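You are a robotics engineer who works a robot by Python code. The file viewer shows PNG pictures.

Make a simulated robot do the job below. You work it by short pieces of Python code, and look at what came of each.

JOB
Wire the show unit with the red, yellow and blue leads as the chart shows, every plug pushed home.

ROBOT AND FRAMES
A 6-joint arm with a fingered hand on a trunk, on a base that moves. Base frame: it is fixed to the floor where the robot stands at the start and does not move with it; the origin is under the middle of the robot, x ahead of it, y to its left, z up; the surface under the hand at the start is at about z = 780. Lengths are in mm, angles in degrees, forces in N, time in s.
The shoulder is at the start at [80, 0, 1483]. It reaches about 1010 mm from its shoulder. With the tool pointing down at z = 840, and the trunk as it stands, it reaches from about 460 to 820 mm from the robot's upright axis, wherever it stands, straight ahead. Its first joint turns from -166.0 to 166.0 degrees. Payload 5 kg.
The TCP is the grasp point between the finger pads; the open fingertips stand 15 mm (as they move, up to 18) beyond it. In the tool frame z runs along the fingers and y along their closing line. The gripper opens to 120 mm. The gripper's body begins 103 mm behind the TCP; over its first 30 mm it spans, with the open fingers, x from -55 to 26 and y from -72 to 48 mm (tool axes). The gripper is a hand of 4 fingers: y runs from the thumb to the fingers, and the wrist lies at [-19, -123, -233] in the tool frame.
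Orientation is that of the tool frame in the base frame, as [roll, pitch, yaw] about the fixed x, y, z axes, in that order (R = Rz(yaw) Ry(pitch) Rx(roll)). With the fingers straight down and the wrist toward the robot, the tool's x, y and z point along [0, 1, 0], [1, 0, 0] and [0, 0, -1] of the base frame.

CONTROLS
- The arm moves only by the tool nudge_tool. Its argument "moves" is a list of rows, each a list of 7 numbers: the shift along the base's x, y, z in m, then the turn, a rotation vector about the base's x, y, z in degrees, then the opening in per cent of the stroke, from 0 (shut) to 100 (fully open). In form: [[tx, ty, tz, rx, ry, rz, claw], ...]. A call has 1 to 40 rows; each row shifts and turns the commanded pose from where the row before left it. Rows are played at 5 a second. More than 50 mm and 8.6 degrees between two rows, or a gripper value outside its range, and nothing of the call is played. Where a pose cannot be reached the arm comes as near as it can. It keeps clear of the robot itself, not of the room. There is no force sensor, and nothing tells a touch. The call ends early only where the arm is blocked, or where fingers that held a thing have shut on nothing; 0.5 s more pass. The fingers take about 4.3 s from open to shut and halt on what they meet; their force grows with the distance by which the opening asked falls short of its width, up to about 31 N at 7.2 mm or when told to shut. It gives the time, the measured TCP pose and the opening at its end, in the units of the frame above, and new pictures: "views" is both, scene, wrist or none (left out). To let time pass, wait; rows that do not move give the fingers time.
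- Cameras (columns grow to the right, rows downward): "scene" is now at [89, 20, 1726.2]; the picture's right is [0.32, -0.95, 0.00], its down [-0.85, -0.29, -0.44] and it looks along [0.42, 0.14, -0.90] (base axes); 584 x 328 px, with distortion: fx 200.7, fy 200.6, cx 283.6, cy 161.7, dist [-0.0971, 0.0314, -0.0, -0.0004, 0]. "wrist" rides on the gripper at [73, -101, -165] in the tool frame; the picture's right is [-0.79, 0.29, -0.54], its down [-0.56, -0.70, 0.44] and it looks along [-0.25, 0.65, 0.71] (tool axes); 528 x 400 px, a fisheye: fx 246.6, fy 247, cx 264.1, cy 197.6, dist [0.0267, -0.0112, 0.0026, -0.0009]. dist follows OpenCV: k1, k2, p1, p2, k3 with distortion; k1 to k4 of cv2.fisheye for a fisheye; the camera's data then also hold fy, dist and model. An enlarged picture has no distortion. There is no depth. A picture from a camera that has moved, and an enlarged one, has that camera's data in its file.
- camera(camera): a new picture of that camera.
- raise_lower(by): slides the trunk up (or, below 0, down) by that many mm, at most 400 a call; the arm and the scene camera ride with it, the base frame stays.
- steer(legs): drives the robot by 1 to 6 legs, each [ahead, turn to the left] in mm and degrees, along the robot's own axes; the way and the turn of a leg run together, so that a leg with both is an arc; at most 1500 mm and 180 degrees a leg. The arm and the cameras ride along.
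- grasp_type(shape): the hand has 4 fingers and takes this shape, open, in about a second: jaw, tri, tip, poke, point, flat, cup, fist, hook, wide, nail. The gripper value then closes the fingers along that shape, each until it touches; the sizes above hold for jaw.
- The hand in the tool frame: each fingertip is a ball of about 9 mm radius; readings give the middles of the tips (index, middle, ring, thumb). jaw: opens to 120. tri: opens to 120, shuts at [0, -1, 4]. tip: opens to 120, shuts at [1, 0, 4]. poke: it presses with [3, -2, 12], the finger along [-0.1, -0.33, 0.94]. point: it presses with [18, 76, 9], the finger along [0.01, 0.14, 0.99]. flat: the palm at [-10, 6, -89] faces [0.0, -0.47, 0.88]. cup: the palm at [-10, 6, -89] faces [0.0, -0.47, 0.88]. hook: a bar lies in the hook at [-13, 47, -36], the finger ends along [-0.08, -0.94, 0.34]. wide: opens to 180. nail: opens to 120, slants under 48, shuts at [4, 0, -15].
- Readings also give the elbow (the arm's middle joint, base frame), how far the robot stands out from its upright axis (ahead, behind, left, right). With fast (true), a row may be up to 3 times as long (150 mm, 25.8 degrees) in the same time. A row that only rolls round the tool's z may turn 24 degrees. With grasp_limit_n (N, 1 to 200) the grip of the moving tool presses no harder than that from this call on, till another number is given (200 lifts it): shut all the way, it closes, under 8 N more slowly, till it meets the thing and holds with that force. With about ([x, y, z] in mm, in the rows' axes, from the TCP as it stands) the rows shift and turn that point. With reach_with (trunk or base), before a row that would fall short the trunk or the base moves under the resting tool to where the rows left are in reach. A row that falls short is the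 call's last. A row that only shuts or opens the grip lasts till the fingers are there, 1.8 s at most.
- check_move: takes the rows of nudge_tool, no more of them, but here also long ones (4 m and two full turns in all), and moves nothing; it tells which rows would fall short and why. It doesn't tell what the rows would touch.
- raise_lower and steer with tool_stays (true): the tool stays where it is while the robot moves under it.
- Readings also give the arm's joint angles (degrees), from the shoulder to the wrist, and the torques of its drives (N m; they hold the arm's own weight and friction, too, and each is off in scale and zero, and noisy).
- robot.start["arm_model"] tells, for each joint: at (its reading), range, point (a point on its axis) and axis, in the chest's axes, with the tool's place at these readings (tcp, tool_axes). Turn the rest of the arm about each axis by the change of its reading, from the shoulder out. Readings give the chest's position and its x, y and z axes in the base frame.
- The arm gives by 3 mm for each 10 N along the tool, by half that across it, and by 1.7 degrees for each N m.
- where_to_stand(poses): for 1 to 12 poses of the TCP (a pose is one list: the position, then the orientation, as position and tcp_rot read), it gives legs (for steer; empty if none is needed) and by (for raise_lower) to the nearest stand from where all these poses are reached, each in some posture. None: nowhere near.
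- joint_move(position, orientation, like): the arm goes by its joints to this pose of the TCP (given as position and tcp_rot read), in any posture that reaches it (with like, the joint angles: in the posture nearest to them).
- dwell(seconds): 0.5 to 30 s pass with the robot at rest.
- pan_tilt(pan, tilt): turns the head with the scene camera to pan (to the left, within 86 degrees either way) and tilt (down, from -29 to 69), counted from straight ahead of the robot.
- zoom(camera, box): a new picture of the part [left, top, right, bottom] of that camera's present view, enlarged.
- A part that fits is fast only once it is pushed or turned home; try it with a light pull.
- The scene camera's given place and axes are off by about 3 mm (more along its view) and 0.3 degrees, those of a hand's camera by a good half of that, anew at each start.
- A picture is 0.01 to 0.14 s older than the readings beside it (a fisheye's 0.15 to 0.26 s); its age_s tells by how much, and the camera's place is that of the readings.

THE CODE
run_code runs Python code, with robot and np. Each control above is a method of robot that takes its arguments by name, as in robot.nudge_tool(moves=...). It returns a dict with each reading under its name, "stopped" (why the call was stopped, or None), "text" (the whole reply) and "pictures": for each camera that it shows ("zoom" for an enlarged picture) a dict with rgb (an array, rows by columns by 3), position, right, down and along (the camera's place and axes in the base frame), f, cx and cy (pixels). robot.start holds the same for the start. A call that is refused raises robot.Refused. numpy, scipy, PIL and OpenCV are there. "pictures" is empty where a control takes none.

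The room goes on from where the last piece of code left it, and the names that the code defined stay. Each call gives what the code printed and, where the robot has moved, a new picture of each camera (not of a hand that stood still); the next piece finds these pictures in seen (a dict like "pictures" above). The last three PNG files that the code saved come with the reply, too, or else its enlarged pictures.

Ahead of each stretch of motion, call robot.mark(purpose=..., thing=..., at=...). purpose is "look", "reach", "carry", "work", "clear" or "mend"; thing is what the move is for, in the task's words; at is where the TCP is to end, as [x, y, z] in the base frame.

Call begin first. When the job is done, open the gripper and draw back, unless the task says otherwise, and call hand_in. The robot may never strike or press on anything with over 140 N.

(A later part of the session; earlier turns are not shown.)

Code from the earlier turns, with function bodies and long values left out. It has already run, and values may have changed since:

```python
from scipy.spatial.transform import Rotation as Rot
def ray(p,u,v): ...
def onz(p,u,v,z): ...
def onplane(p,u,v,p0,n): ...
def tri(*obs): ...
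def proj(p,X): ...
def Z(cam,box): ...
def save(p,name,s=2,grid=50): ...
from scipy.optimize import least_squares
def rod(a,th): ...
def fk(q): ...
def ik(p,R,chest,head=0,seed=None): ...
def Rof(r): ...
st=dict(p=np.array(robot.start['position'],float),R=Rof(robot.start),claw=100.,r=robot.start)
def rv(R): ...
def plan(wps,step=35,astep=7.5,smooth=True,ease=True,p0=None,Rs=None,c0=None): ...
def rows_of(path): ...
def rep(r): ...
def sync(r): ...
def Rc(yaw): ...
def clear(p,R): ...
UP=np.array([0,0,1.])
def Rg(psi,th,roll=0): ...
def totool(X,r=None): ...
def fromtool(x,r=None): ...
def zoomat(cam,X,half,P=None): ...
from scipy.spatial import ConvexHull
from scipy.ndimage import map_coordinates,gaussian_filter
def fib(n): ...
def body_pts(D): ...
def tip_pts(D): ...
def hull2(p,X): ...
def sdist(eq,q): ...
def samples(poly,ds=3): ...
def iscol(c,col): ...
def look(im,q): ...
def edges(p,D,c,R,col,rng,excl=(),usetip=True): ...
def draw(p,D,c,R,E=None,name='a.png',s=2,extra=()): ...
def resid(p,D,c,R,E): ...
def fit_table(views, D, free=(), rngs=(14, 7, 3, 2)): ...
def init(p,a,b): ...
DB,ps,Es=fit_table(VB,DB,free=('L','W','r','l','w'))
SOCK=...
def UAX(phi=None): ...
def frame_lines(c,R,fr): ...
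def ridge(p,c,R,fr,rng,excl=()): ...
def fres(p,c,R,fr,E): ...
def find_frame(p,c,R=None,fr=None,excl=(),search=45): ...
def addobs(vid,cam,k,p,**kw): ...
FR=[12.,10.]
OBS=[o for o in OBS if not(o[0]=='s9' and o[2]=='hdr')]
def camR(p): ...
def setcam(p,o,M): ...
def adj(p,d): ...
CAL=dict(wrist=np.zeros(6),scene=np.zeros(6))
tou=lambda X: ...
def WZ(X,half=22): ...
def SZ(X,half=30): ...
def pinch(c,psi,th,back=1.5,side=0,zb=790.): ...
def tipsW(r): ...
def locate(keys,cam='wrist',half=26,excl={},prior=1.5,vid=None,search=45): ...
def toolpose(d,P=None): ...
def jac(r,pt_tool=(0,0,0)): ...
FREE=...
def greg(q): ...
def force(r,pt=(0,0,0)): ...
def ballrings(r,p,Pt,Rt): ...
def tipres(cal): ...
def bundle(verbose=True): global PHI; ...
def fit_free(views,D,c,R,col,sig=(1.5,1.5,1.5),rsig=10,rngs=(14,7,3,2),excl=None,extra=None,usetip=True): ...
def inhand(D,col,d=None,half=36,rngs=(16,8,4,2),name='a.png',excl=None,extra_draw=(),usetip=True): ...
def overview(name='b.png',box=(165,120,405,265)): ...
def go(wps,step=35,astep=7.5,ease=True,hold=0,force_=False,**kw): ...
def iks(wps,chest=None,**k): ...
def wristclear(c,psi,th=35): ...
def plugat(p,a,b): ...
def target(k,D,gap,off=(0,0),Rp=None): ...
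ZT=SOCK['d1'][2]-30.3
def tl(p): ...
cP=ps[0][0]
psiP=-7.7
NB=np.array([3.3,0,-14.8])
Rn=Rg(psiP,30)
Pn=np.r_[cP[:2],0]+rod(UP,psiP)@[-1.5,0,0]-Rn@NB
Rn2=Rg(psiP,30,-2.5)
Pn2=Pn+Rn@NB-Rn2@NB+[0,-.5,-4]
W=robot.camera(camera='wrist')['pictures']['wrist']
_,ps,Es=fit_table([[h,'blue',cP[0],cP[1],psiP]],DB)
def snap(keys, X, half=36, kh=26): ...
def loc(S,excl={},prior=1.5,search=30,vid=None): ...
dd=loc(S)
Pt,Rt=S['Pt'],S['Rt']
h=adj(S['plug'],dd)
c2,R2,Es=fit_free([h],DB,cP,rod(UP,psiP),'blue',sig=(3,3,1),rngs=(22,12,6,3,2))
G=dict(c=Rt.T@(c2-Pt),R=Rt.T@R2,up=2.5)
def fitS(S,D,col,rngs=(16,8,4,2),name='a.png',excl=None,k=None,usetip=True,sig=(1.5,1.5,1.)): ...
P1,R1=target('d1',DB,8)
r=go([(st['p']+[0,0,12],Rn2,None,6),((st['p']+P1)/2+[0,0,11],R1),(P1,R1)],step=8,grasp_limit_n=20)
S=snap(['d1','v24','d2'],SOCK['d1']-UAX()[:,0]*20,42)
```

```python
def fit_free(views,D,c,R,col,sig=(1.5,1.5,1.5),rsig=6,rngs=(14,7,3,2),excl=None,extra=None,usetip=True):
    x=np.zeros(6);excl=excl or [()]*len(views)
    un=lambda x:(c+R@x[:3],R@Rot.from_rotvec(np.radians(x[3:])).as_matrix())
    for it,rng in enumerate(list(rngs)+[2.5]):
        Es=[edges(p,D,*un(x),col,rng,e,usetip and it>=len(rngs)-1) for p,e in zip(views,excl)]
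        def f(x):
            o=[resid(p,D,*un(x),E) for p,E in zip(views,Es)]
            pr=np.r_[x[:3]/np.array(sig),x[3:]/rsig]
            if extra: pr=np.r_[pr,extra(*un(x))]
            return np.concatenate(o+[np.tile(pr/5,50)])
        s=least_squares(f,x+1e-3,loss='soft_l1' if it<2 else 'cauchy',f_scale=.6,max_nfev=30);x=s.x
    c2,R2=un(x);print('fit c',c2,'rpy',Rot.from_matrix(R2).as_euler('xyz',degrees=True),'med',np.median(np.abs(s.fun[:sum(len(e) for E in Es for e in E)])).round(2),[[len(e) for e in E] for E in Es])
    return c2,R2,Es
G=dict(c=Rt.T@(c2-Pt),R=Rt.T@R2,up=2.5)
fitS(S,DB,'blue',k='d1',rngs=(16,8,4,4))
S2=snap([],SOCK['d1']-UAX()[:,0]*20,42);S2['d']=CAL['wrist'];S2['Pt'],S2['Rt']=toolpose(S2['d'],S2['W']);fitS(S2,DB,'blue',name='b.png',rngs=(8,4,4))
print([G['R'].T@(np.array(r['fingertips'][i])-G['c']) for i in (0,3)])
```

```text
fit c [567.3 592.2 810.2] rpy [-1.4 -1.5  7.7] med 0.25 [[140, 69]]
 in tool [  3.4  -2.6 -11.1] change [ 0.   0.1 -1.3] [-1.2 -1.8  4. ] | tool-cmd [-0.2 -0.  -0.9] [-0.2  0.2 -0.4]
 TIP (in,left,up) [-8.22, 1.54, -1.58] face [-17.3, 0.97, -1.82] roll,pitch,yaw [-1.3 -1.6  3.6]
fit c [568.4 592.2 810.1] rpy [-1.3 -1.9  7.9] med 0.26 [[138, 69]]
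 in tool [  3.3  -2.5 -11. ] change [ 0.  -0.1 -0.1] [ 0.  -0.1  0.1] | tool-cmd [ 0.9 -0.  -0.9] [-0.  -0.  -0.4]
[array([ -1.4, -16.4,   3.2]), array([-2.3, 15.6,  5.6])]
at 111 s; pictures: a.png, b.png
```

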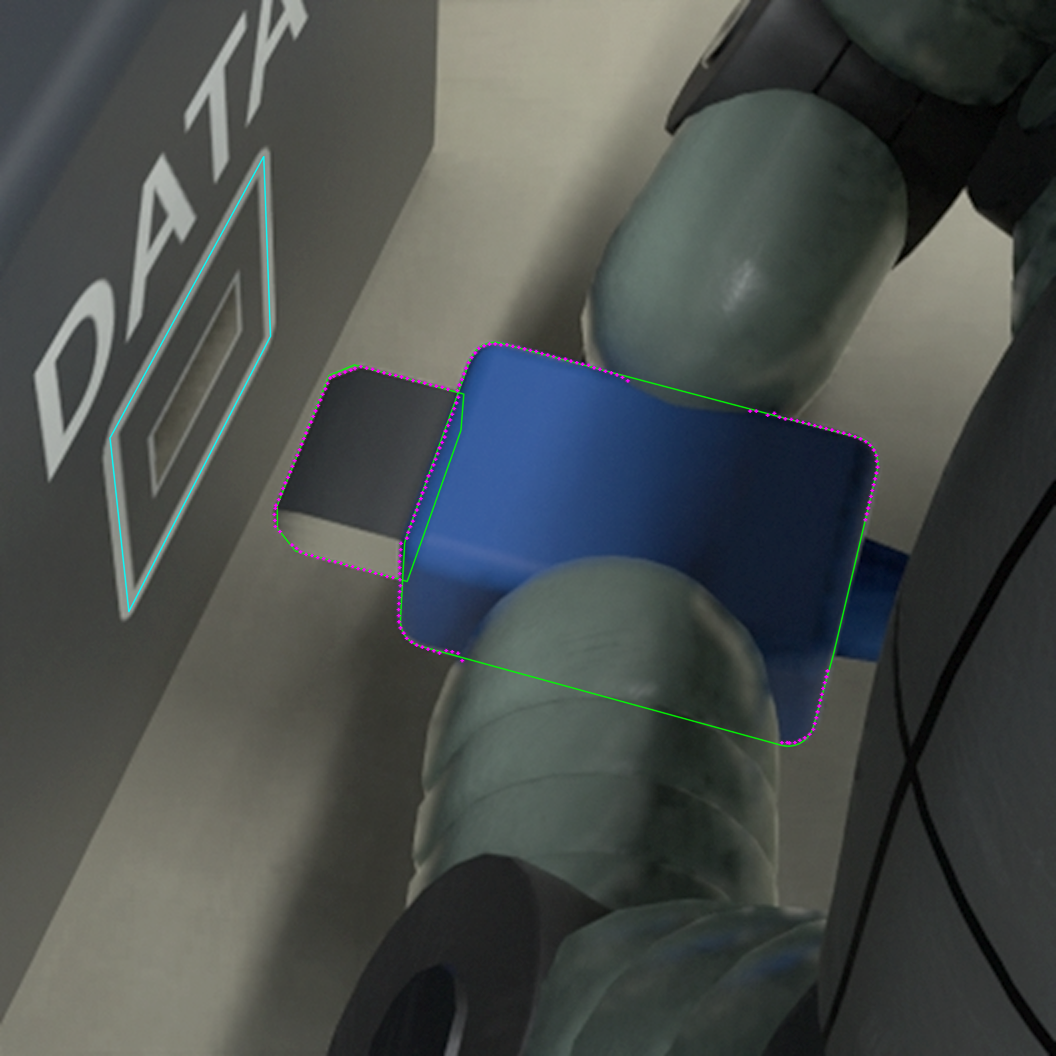

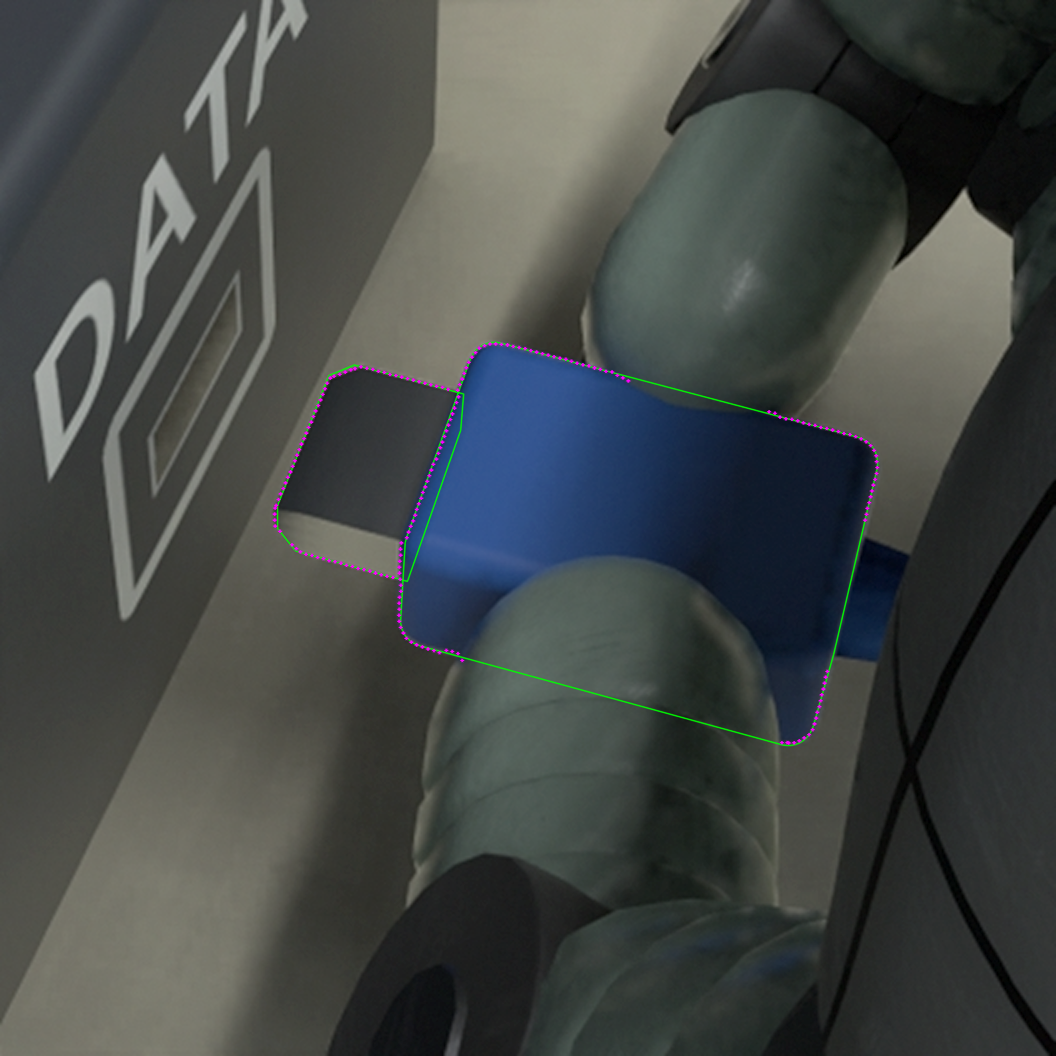

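```python
def camclear(P,R): return -tou(P+R@np.array([77,-109,-174.]))[0]
fitS(S,DB,'blue',k='d1',rngs=(4,3),name=None)
print('now',camclear(S['Pt'],S['Rt']),'home',camclear(*target('d1',DB,-DB['l'])))
Rp=UAX()@Rot.from_rotvec(np.radians([0,-1.,.7])).as_matrix();print('home',camclear(*target('d1',DB,-DB['l'],Rp=Rp)))
hs=SZ(S['Pt']+S['Rt']@np.array([77,-109,-174.]),25)
f_=lambda X:proj(hs,X)[0]
print(f_(S['Pt']+S['Rt']@np.array([77,-109,-174.])),hs['f'],np.linalg.norm(hs['position']-(S['Pt']+S['Rt']@np.array([77,-109,-174.]))));save(hs,'b.png')
def resync(S): st['p']=S['Pt'].copy();st['R']=S['Rt'].copy()
resync(S);P1,R1=target('d1',DB,1.5,Rp=Rp)
r=go([(P1,R1)],step=4)
S=snap(['d1','v24','d2'],SOCK['d1']-UAX()[:,0]*16,40);FREE.append((r['joint angles'],r['joint torques']))
def plugmask(S,k,D):
    p=adj(S['ks'][k],CAL['wrist']);Pt,Rt=toolpose(CAL['wrist'],S['W']);c=Pt+Rt@G['c'];R=Rt@G['R'];out=[]
    for X in (body_pts(D),tip_pts(D)):
        q=hull2(p,X@R.T+c)[0];q=(q[:,None]+7*np.array([[1,1],[1,-1],[-1,1],[-1,-1]])).reshape(-1,2);out.append(q[ConvexHull(q).vertices])
    return {k:out}
loc(S,plugmask(S,'d1',DB));fitS(S,DB,'blue',k='d1',rngs=(8,4,3));print(force(r))
```

```text
fit c [567.3 592.1 810.1] rpy [-1.4 -1.6  7.8] med 0.28 [[140, 69]]
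 in tool [  3.3  -2.5 -11. ] change [ 0.  0. -0.] [-0.1  0.1 -0.1] | tool-cmd [-0.2 -0.  -0.9] [-0.2  0.2 -0.4]
 TIP (in,left,up) [-8.2, 1.47, -1.69] face [-17.28, 0.89, -1.94] roll,pitch,yaw [-1.4 -1.6  3.6]
now 51.55701911685615 home 22.325831512611575
home 26.741295817920875
[290.3 175.6] 2241.6 883.5847584282707
t 111.5 stop None pos [577.9, 591.6, 802.4] err [1.3 1.8 1.5] rerr [-0.  -0.7  0.3] open 11.6
 q [-25.7, 25.7, 0.0, 65.9, -46.1, -101.6, 142.7] tq [0.76, 21.31, -1.58, 8.57, -1.39, -0.33, -0.34]
 tips [[4.3, 13.9, -13.9], [-10.9, -2.2, -69.3], [-33.4, -4.5, -78.1], [3.3, -17.9, -17.5]] chest [13.2, 252.0, 1371.1] base [13.2, 251.5, 24.5]
loc dp [  5.1 -16.1  19.4] dr [4.73, 2.97, 1.03] rms 55.34 [[56, 27, 25, 25], [92, 0, 27, 1], [25, 27, 25, 27]]
fit c [572.9 591.8 824.9] rpy [4.9 1.1 6. ] med 0.29 [[145, 70]]
 in tool [  3.2  -2.6 -11. ] change [-0.1  0.1 -0. ] [-0.   0.2 -0.1] | tool-cmd [-1.4  0.4 12.7] [4.7 2.4 1.2]
 TIP (in,left,up) [-2.6, -0.0, 12.07] face [-11.69, -0.3, 12.25] roll,pitch,yaw [4.8 1.2 1.8]
(array([0.5, 0.5, 0.3]), array([0.6]), [0.37, -0.35, -0.17, 0.1, -0.2, -0.03], np.float64(0.75))
at 112 s; pictures: scene, wrist, b.png, a.png
```

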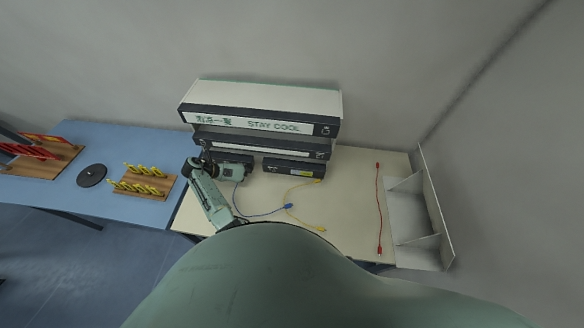

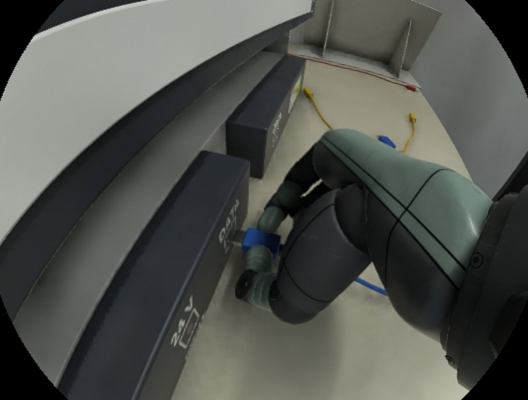

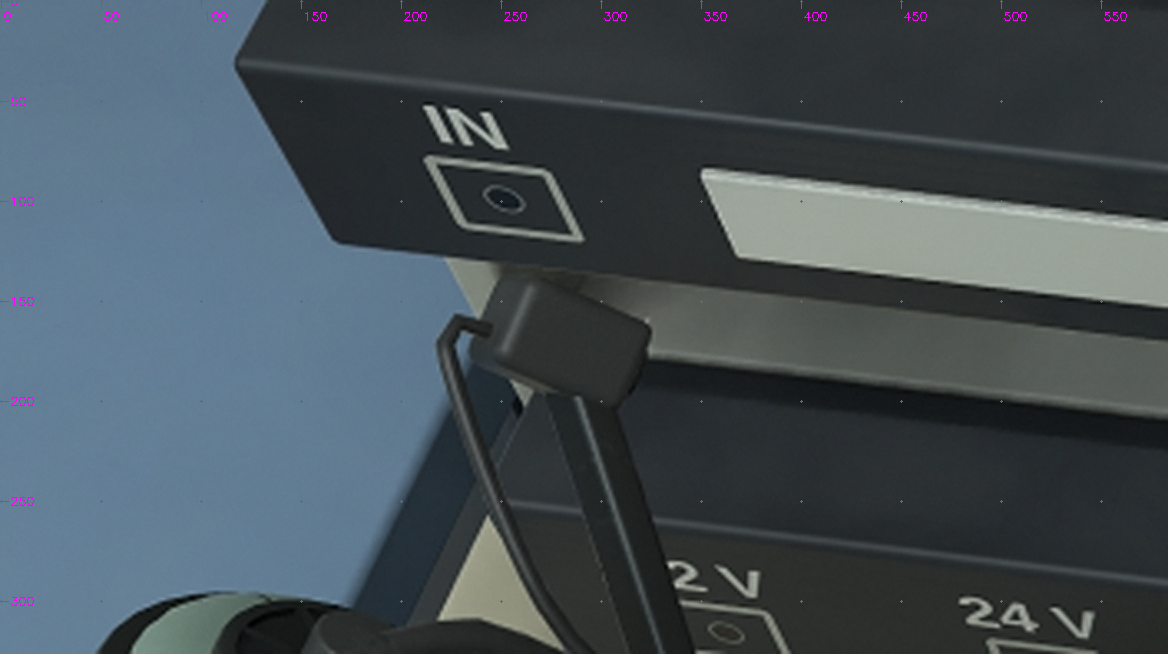

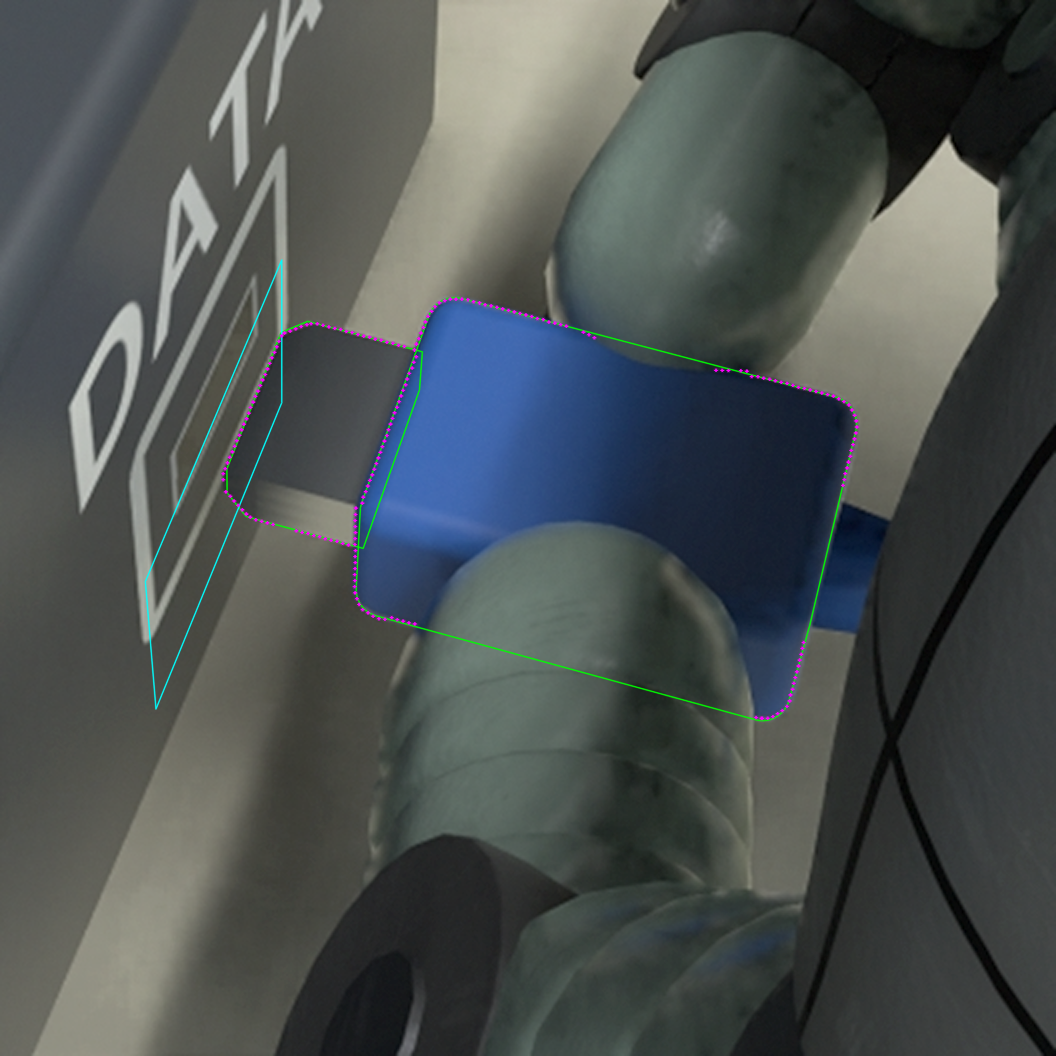

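```python
def find_ridge(p,c,excl=(),search=30):
    R=UAX();c=np.array(c,float);M=camR(p)
    g=gaussian_filter(p['rgb'].astype(float).min(2),1.2);k=proj(p,frame_lines(c,R,FR));sz=np.linalg.norm(k[0]-k[2])
    g=g-gaussian_filter(g,6);q,_=samples(k,max(1,sz/40))
    d=np.mgrid[-search:search+1,-search:search+1].reshape(2,-1).T
    sc=np.clip(map_coordinates(g,[(q[None,:,1]+d[:,None,1]),(q[None,:,0]+d[:,None,0])],order=1),-10,15).mean(1)
    z=(c-p['position'])@M[:,2];c=c+M[:,:2]@d[sc.argmax()]*z/p['f'];x=np.zeros(3)
    for rng in (4,2.5):
        E=ridge(p,c+x,R,FR,rng,excl)
        x=least_squares(lambda x:np.r_[fres(p,c+x,R,FR,E),x*.3],x+1e-3,loss='cauchy',f_scale=.5).x
    E=ridge(p,c+x,R,FR,2,excl);res=fres(p,c+x,R,FR,E);i=0;out=[]
    for e in E: out.append(e[np.abs(res[i:i+len(e)])<.7]);i+=len(e)
    return out
def loc(S,excl={},prior=1.5,search=30,vid=None):
    ob=[]
    for k,p in S['ks'].items():
        E=find_ridge(adj(p,CAL['wrist']),SOCK[k],excl.get(k,()),search)
        if sum(len(e)>4 for e in E)<3: print('skip',k,[len(e) for e in E]);continue
        ob.append((k,p,E))
        if vid: OBS.append((vid,'wrist',k,p,E))
    R=UAX()
    f=lambda d:np.concatenate([fres(adj(p,CAL['wrist']+d),SOCK[k],R,FR,E)/.3 for k,p,E in ob]+[d/np.array([1,1,1,.15,.15,.15])/prior])
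    s=least_squares(f,np.zeros(6),loss='soft_l1',f_scale=2);M=camR(S['W'])
    print('loc dp',M@s.x[:3],'dr',np.round(M@s.x[3:],2).tolist(),'rms',np.sqrt(np.mean(s.fun**2)).round(2),[[len(e) for e in o[2]] for o in ob])
    S['d']=CAL['wrist']+s.x;S['Pt'],S['Rt']=toolpose(S['d'],S['W']);return S['d']
loc(S,plugmask(S,'d1',DB));fitS(S,DB,'blue',k='d1',rngs=(8,4,3))
```

```text
skip v24 [33, 0, 0, 0]
loc dp [-4.1  0.5 -3.1] dr [-0.65, 0.05, 1.0] rms 0.58 [[23, 27, 15, 0], [14, 0, 14, 28]]
fit c [572.6 592.5 812.2] rpy [-0.8 -1.3  6. ] med 0.3 [[145, 70]]
 in tool [  3.3  -2.7 -11.1] change [-0.   0.1  0.2] [-0. -0.  0.] | tool-cmd [-1.1  0.   0.1] [-0.7 -0.5  1.2]
 TIP (in,left,up) [-2.9, 0.74, 0.25] face [-12.0, 0.44, 0.05] roll,pitch,yaw [-0.8 -1.3  1.9]
at 112 s; pictures: a.png
```

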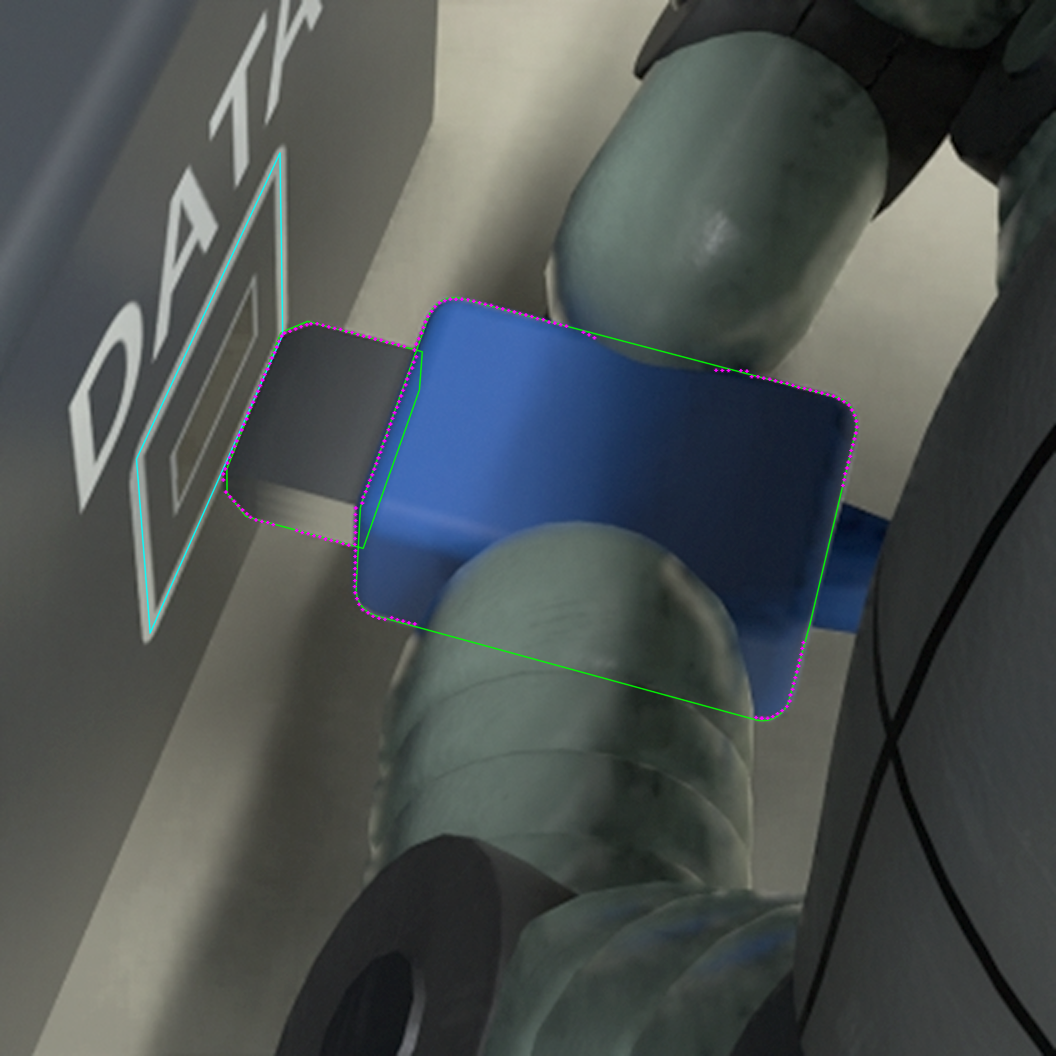

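```python
def find_ridge(p,c,excl=(),search=30):
    R=UAX();c=np.array(c,float);M=camR(p)
    g=gaussian_filter(p['rgb'].astype(float).min(2),1.2);k=proj(p,frame_lines(c,R,FR));sz=np.linalg.norm(k[0]-k[2])
    g=g-gaussian_filter(g,6);q,_=samples(k,max(1,sz/40))
    d=np.mgrid[-search:search+1,-search:search+1].reshape(2,-1).T
    sc=np.clip(map_coordinates(g,[(q[None,:,1]+d[:,None,1]),(q[None,:,0]+d[:,None,0])],order=1),-10,15).mean(1)
    z=(c-p['position'])@M[:,2];c=c+M[:,:2]@d[sc.argmax()]*z/p['f'];x=np.zeros(6)
    un=lambda x:(c+x[:3],Rot.from_rotvec(np.radians(x[3:])).as_matrix()@R)
    for rng in (8,4,2.5):
        E=ridge(p,*un(x),FR,rng,excl)
        x=least_squares(lambda x:np.r_[fres(p,*un(x),FR,E),np.tile(x*[.1,.1,.1,.4,.4,.4]/2,8)],x+1e-3,loss='soft_l1' if rng>5 else 'cauchy',f_scale=.5).x
    E=ridge(p,*un(x),FR,2,excl);res=fres(p,*un(x),FR,E);i=0;out=[]
    for e in E: out.append(e[np.abs(res[i:i+len(e)])<.7]);i+=len(e)
    return out
def loc(S,excl={},prior=2,search=40,vid=None):
    x=np.zeros(6);R=UAX()
    for ps_ in range(2):
        ob=[]
        for k,p in S['ks'].items():
            E=find_ridge(adj(p,CAL['wrist']+x),SOCK[k],excl.get(k,()),search if ps_==0 else 12)
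            if sum(len(e)>4 for e in E)<3: print('skip',k,[len(e) for e in E]);continue
            ob.append((k,p,E))
        f=lambda d:np.concatenate([fres(adj(p,CAL['wrist']+d),SOCK[k],R,FR,E)/.3 for k,p,E in ob]+[d/np.array([1,1,1,.15,.15,.15])/prior])
        s=least_squares(f,x,loss='soft_l1',f_scale=2);x=s.x
    M=camR(S['W'])
    if vid: OBS.extend((vid,'wrist',k,p,E) for k,p,E in ob)
    print('loc dp',M@x[:3],'dr',np.round(M@x[3:],2).tolist(),'rms',np.sqrt(np.mean(s.fun**2)).round(2),[[len(e) for e in o[2]] for o in ob])
    S['d']=CAL['wrist']+x;S['Pt'],S['Rt']=toolpose(S['d'],S['W']);return S['d']
loc(S,plugmask(S,'d1',DB));fitS(S,DB,'blue',k='d1',rngs=(8,4,3))
h=adj(S['plug'],S['d']);print([tou(onplane(h,u,v,SOCK['d1'],UAX()[:,0])) for u,v in [(127,138),(128,166),(87.5,256),(86,228)]])
```

```text
skip v24 [87, 1, 0, 0]
loc dp [-4.3  0.4 -2.4] dr [-0.52, 0.04, 1.03] rms 0.43 [[54, 29, 26, 27], [87, 17, 79, 16], [22, 28, 23, 29]]
fit c [572.4 592.7 812.6] rpy [-0.6 -1.3  6. ] med 0.3 [[145, 70]]
 in tool [  3.3  -2.7 -11.1] change [-0.  0.  0.] [ 0.1  0.  -0. ] | tool-cmd [-1.2  0.3  0.5] [-0.6 -0.5  1.3]
 TIP (in,left,up) [-3.02, 0.99, 0.71] face [-12.12, 0.69, 0.51] roll,pitch,yaw [-0.6 -1.3  1.9]
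[array([-0. , -7.3,  2.9]), array([ 0. , -7.3, -3.4]), array([ 0. ,  7. , -3.5]), array([0. , 6.9, 2.8])]
at 112 s; pictures: a.png
```

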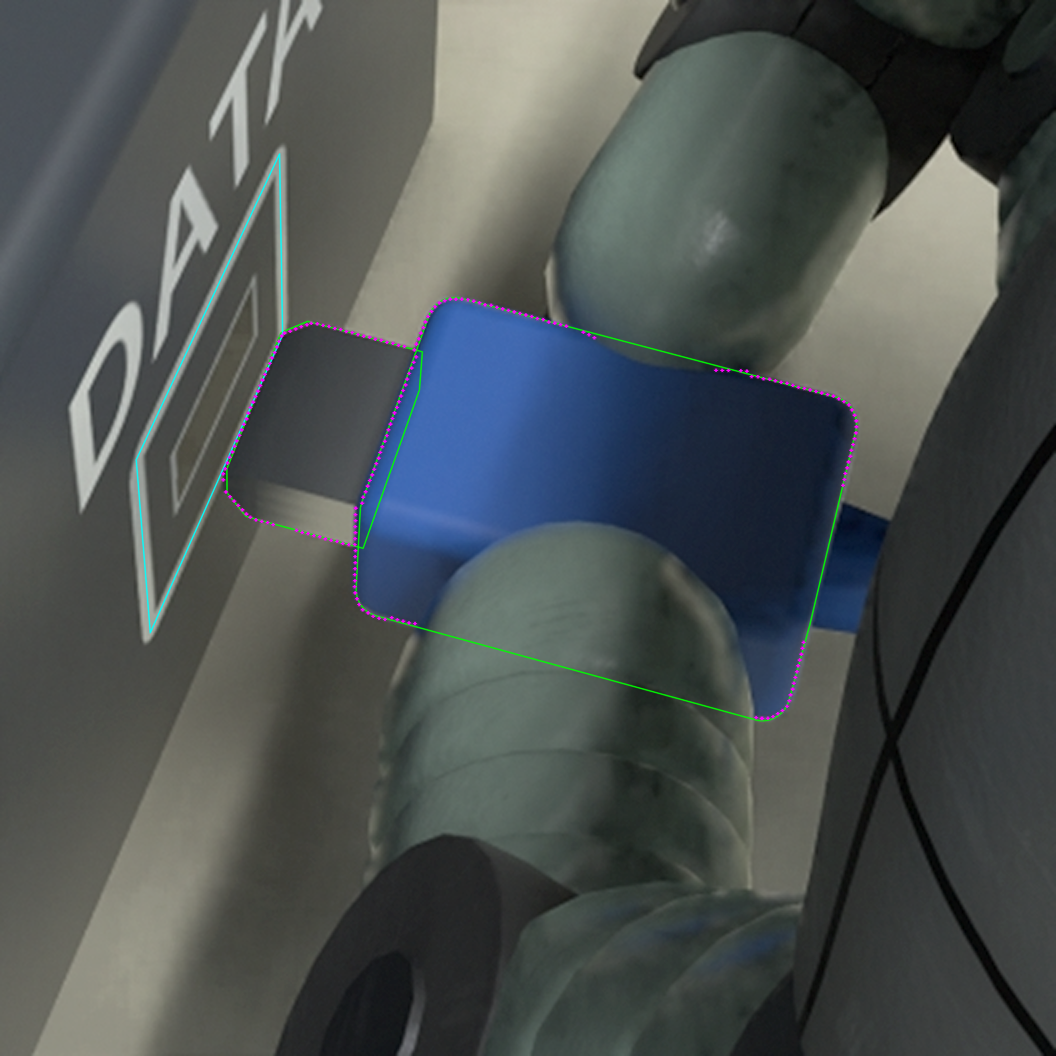

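```python
def push(steps,yaw=0,**kw):
    U=UAX();rows=[]
    for i,s_ in enumerate(steps):
        d=U@np.array(s_[:3],float);w=U@np.array(s_[3:6],float) if len(s_)>3 else np.zeros(3)
        rows.append([*map(float,d/1000),*map(float,w),float(st['claw'])]);st['p']=st['p']+d;st['R']=Rot.from_rotvec(np.radians(w)).as_matrix()@st['R']
    r=robot.nudge_tool(moves=rows,**kw);rep(r);F=force(r,G['c']+G['R']@[18,0,0]);print(' F(in,left,up)',U.T@F[0],F[1:]);return r
def check(k,D,col,keys,**kw):
    S=snap(keys,SOCK[k]-UAX()[:,0]*14,38);loc(S,plugmask(S,k,D) if k in keys else {});fitS(S,D,col,k=k,**{'rngs':(14,7,4,3),**kw});return S
robot.mark(purpose='work',thing='blue lead, first plug, into the driver DATA socket',at=target('d1',DB,-DB['l'])[0].tolist())
resync(S)
r=push([(1.5,-.8,-.6,0,0,-.5),(1.5,0,0),(2,0,0),(2,0,0)])
S=check('d1',DB,'blue',['d1','v24','d2'],usetip=False)
```

```text
t 112.8 stop None pos [583.2, 590.6, 800.7] err [ 0.8  0.9 -0.1] rerr [ 0.4  0.5 -1. ] open 11.9
 q [-25.2, 26.8, 0.0, 64.2, -45.8, -101.4, 142.8] tq [2.24, 23.64, -1.37, 9.6, -2.23, 0.79, -0.14]
 tips [[4.3, 13.9, -13.9], [-10.9, -2.2, -69.3], [-33.4, -4.5, -78.1], [3.3, -17.9, -17.5]] chest [12.8, 252.0, 1371.6] base [13.1, 251.5, 24.5]
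 F(in,left,up) [-5.8  0.6  0.2] (array([0.7]), [1.85, 1.59, 0.87, -0.75, 0.94, 0.17], np.float64(0.75))
loc dp [ 0.2 -0.8 -0.1] dr [-0.02, -0.04, -0.07] rms 0.36 [[16, 23, 22, 26], [88, 13, 80, 12], [22, 27, 23, 29]]
fit c [578.1 592.  812.6] rpy [-4.2  1.2  5.2] med 0.26 [[142, 0]]
 in tool [  2.4  -2.2 -11.4] change [-0.9 -0.4 -0.3] [-4.   2.   0.8] | tool-cmd [-0.6  0.1  0.8] [ 0.3  0.5 -1. ]
 TIP (in,left,up) [2.61, -0.44, -0.3] face [-6.48, -0.61, -0.11] roll,pitch,yaw [-4.2  1.2  1.1]
at 113 s; pictures: scene, wrist, a.png
```

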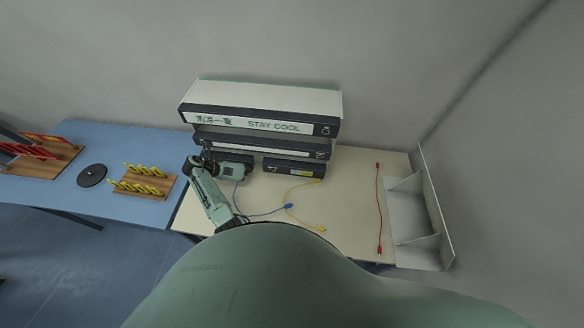

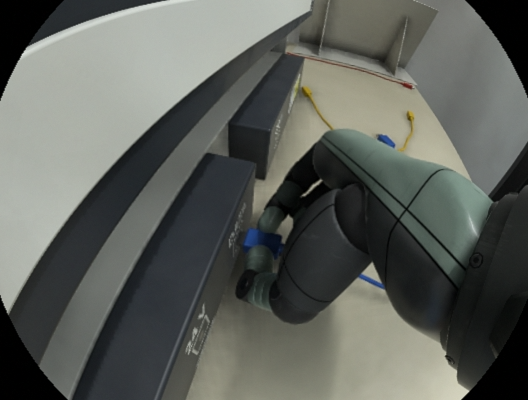

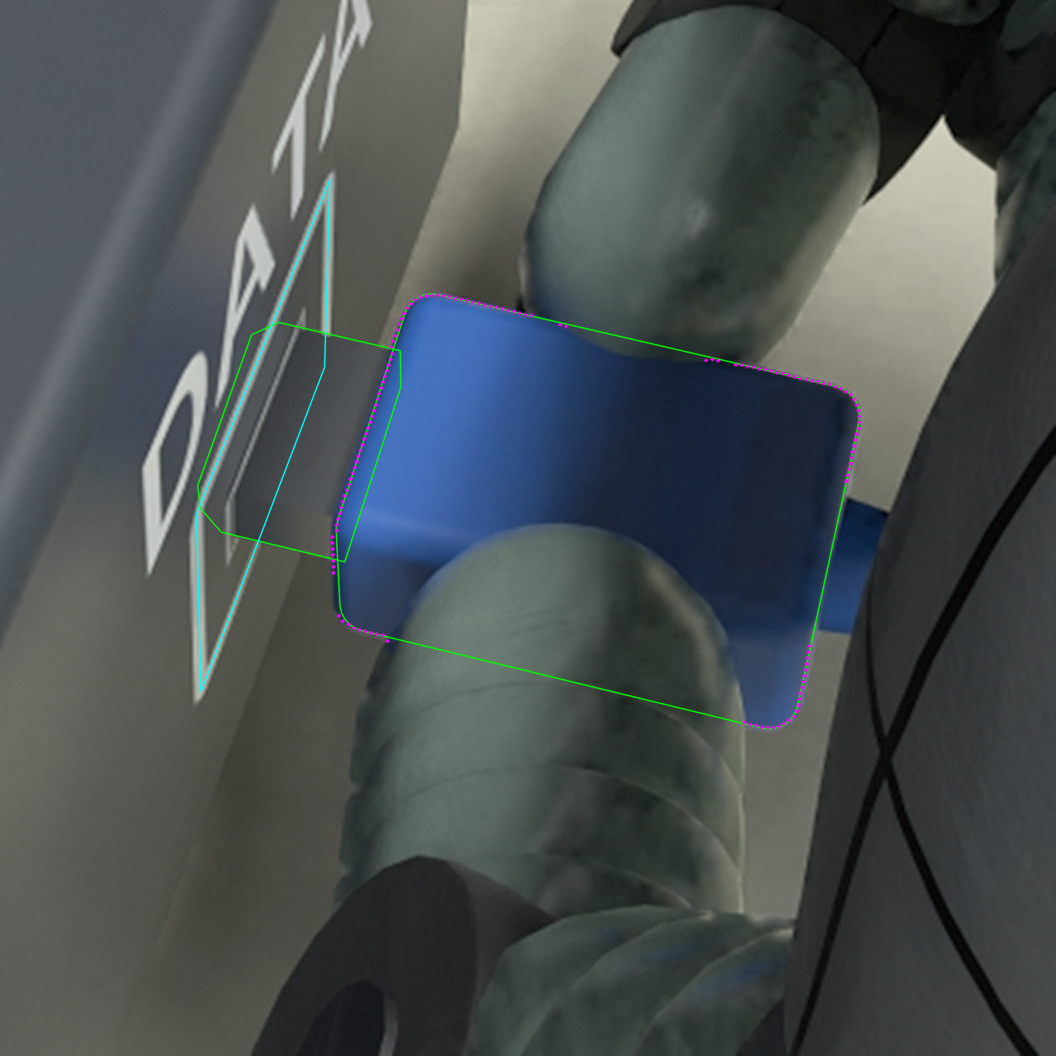

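```python
r=push([(2,0,0),(2,0,0),(2,0,0),(1.5,0,0)])
S=check('d1',DB,'blue',['d1','v24','d2'],usetip=False);print(camclear(S['Pt'],S['Rt']))
```

```text
t 114.1 stop None pos [589.0, 591.3, 802.4] err [-0.9  1.1  1.6] rerr [ 0.3  0.5 -0.9] open 11.7
 q [-24.7, 27.6, 0.0, 62.9, -45.8, -100.8, 142.8] tq [3.52, 26.49, -2.14, 9.93, -2.48, 1.61, -0.2]
 tips [[4.3, 13.9, -13.9], [-10.9, -2.2, -69.3], [-33.4, -4.5, -78.1], [1.6, -17.2, -17.3]] chest [12.7, 251.9, 1371.6] base [13.2, 251.5, 24.5]
 F(in,left,up) [-9.9 -0.2  1.2] (array([6.1]), [3.13, 4.15, 1.2, -0.99, 1.77, 0.11], np.float64(0.75))
loc dp [-1.3 -0.8  0.6] dr [0.06, -0.07, -0.07] rms 0.47 [[14, 13, 19, 26], [88, 12, 80, 10], [22, 27, 21, 28]]
fit c [582.  591.4 812.8] rpy [-4.1  2.6  8. ] med 0.26 [[144, 0]]
 in tool [  1.6  -2.1 -11.5] change [-0.8 -0.1 -0.2] [0.1 1.2 2.8] | tool-cmd [-3.5 -0.6  1.3] [ 0.3  0.5 -1. ]
 TIP (in,left,up) [6.36, -0.23, -0.59] face [-2.72, -0.84, -0.19] roll,pitch,yaw [-4.2  2.4  3.9]
27.091822498517658
at 114 s; pictures: scene, wrist, a.png
```

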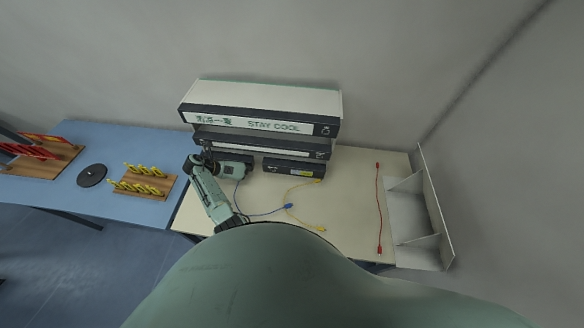

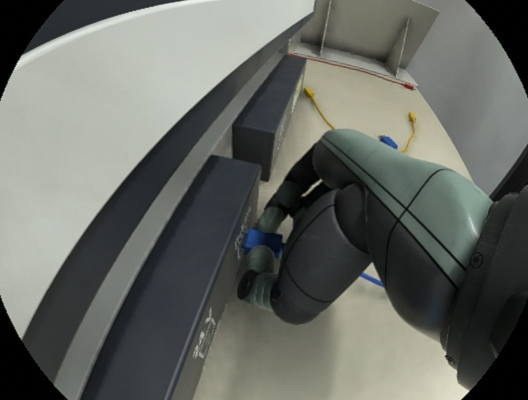

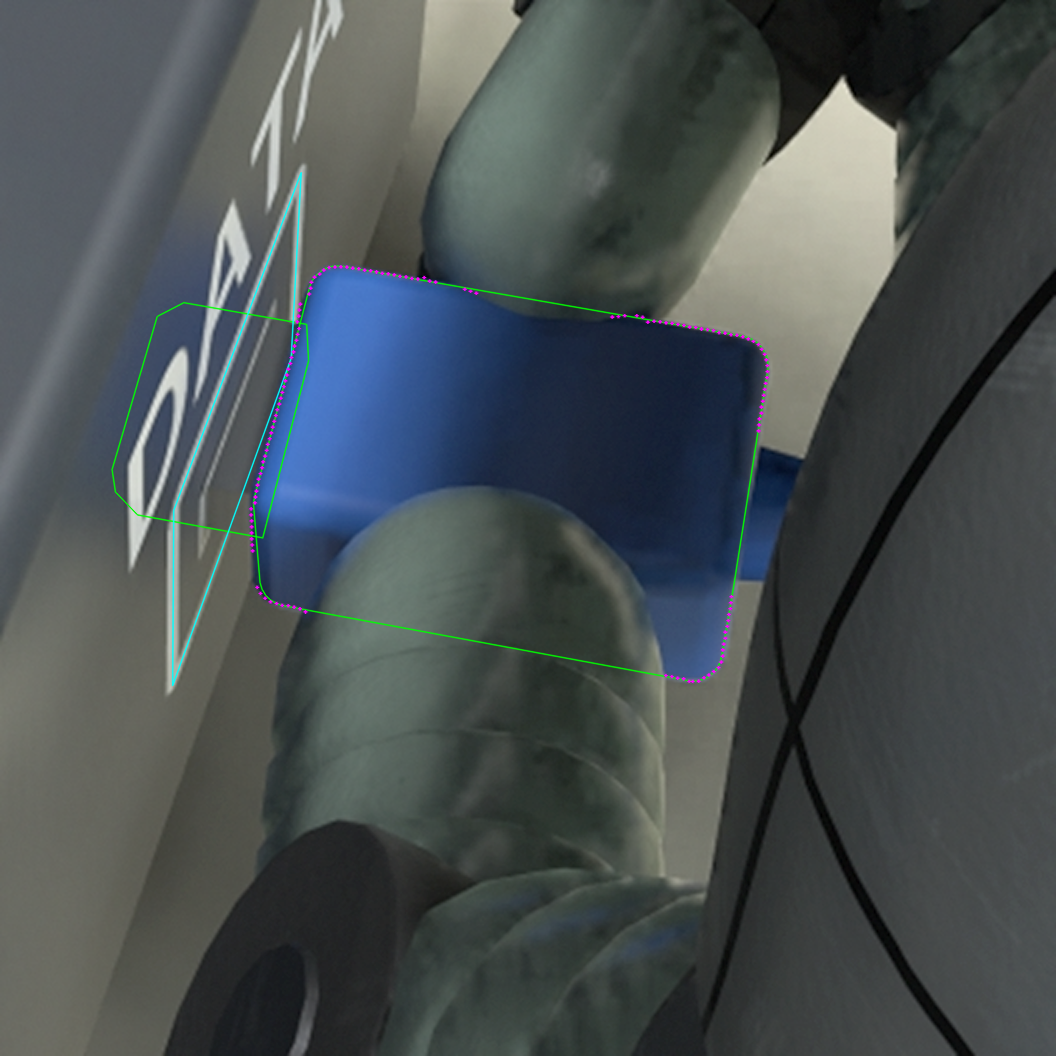

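```python
r=push([(1,1.3,-.4,0,-.7,-1.),(2,0,0),(2,0,0)])
S=check('d1',DB,'blue',['d1','v24','d2'],usetip=False);print(camclear(S['Pt'],S['Rt']))
```

```text
t 114.9 stop None pos [590.8, 593.1, 800.7] err [-4.   1.2  0.3] rerr [ 0.3  0.2 -0.8] open 11.8
 q [-24.8, 28.3, 0.0, 61.2, -46.1, -100.5, 144.8] tq [4.86, 29.97, -1.85, 11.86, -4.04, 2.99, 0.2]
 tips [[4.3, 13.9, -13.9], [-10.9, -2.2, -69.3], [-33.4, -4.5, -78.1], [1.6, -17.2, -17.3]] chest [10.3, 252.4, 1371.3] base [13.1, 251.5, 24.5]
 F(in,left,up) [-17.5  -0.   -1.5] (array([0.9]), [4.47, 7.41, 3.16, -2.55, 3.18, 0.52], np.float64(0.75))
loc dp [-1.  -0.2  0.2] dr [0.06, -0.03, -0.1] rms 0.43 [[9, 14, 0, 22], [89, 12, 81, 8], [20, 21, 21, 28]]
fit c [584.7 594.4 814.1] rpy [-8.9  2.6  2.4] med 0.23 [[144, 0]]
 in tool [  2.5  -3.5 -13.9] change [-0.3  1.3  2.6] [-4.5  1.4 -4.4] | tool-cmd [-5.1 -0.7  0.6] [ 0.2  0.3 -1.1]
 TIP (in,left,up) [9.38, 0.38, 0.65] face [0.3, 0.65, 1.06] roll,pitch,yaw [-8.8  2.7 -1.5]
24.52977105622355
at 115 s; pictures: scene, wrist, a.png
```

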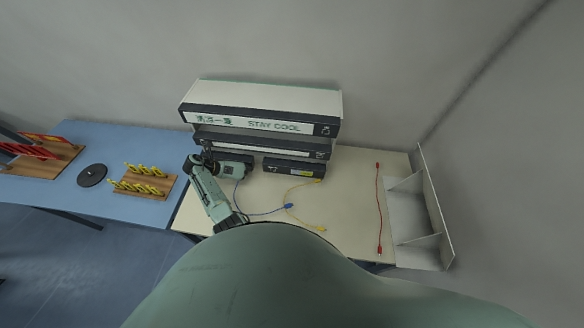

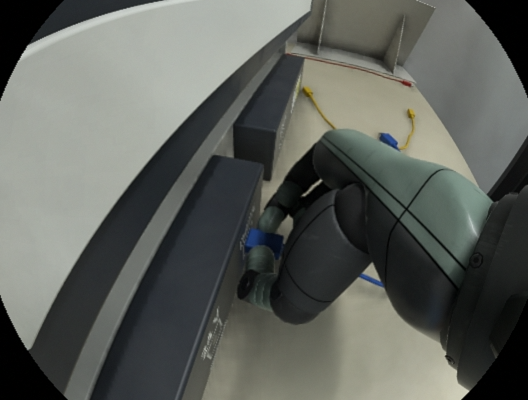

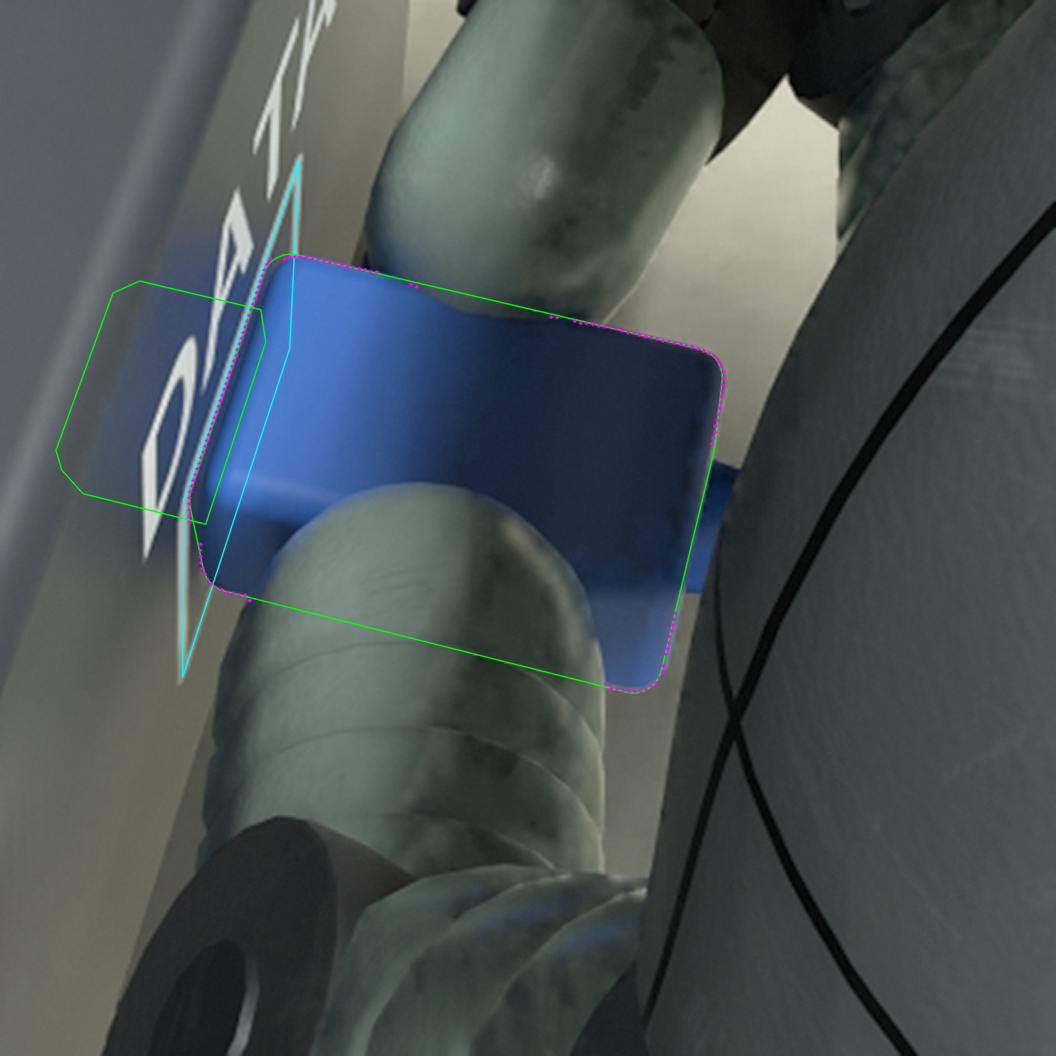

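```python
r=push([(-3,0,0),(-3,0,0),(-1.5,0,0)])
def checkin(k,D,col,keys,name='a.png',half=38):
    # plug assumed in the socket: fit from the seated pose
    S=snap(keys,SOCK[k]-UAX()[:,0]*14,half);U=UAX();c=SOCK[k]-U[:,0]*D['L']/2;ex={}
    if k in keys:
        p=adj(S['ks'][k],CAL['wrist']);q=hull2(p,body_pts(D)@U.T+c)[0];q=(q[:,None]+9*np.array([[1,1],[1,-1],[-1,1],[-1,-1]])).reshape(-1,2);ex={k:[q[ConvexHull(q).vertices]]}
    loc(S,ex);h=adj(S['plug'],S['d'])
    Rs=U@rod([1,0,0],ROLL.get(k,0))
    c2,R2,Es=fit_free([h],D,c,Rs,col,sig=(2,.3,.3),rsig=np.array([6 if D['round'] else 1.5,2,2]),rngs=(10,6,3,3),usetip=False)
    print(' SEAT face',np.round(U.T@(c2+R2@[D['L']/2,0,0]-SOCK[k]),2).tolist(),rv(U.T@R2),'| tool-cmd',U.T@(S['Pt']-st['p']))
    f=frame_lines(SOCK[k],U,FR);draw(h,D,c2,R2,Es[0],name,extra=[np.vstack([f,f[:1]])]);return S
ROLL={}
S=checkin('d1',DB,'blue',['d1','v24','d2'])
```

```text
t 115.7 stop None pos [589.2, 592.5, 800.2] err [ 1.9  1.2 -0.2] rerr [ 0.3  0.  -0.7] open 11.6
 q [-25.1, 27.9, 0.0, 61.8, -46.2, -100.6, 144.9] tq [1.0, 24.33, -1.89, 9.55, -1.75, 0.33, -0.16]
 tips [[4.3, 13.9, -13.9], [-10.9, -2.2, -69.3], [-33.4, -4.5, -78.1], [3.9, -17.8, -17.2]] chest [12.5, 252.5, 1371.6] base [13.3, 251.6, 24.4]
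 F(in,left,up) [-2.3 -0.5 -0.9] (array([4.6]), [0.61, 1.91, 0.85, -0.26, 0.51, 0.16], np.float64(0.75))
loc dp [ 0.7 -0.8 -0.1] dr [0.08, 0.01, -0.08] rms 0.38 [[5, 10, 0, 26], [89, 12, 81, 8], [21, 18, 22, 28]]
fit c [584.8 593.5 812.5] rpy [0.4 2.8 2.1] med 0.44 [[128, 0]]
 SEAT face [0.32, -0.42, -0.56] [ 0.5  2.8 -2.1] | tool-cmd [ 2.5 -0.7  0.6]
at 116 s; pictures: scene, wrist, a.png
```

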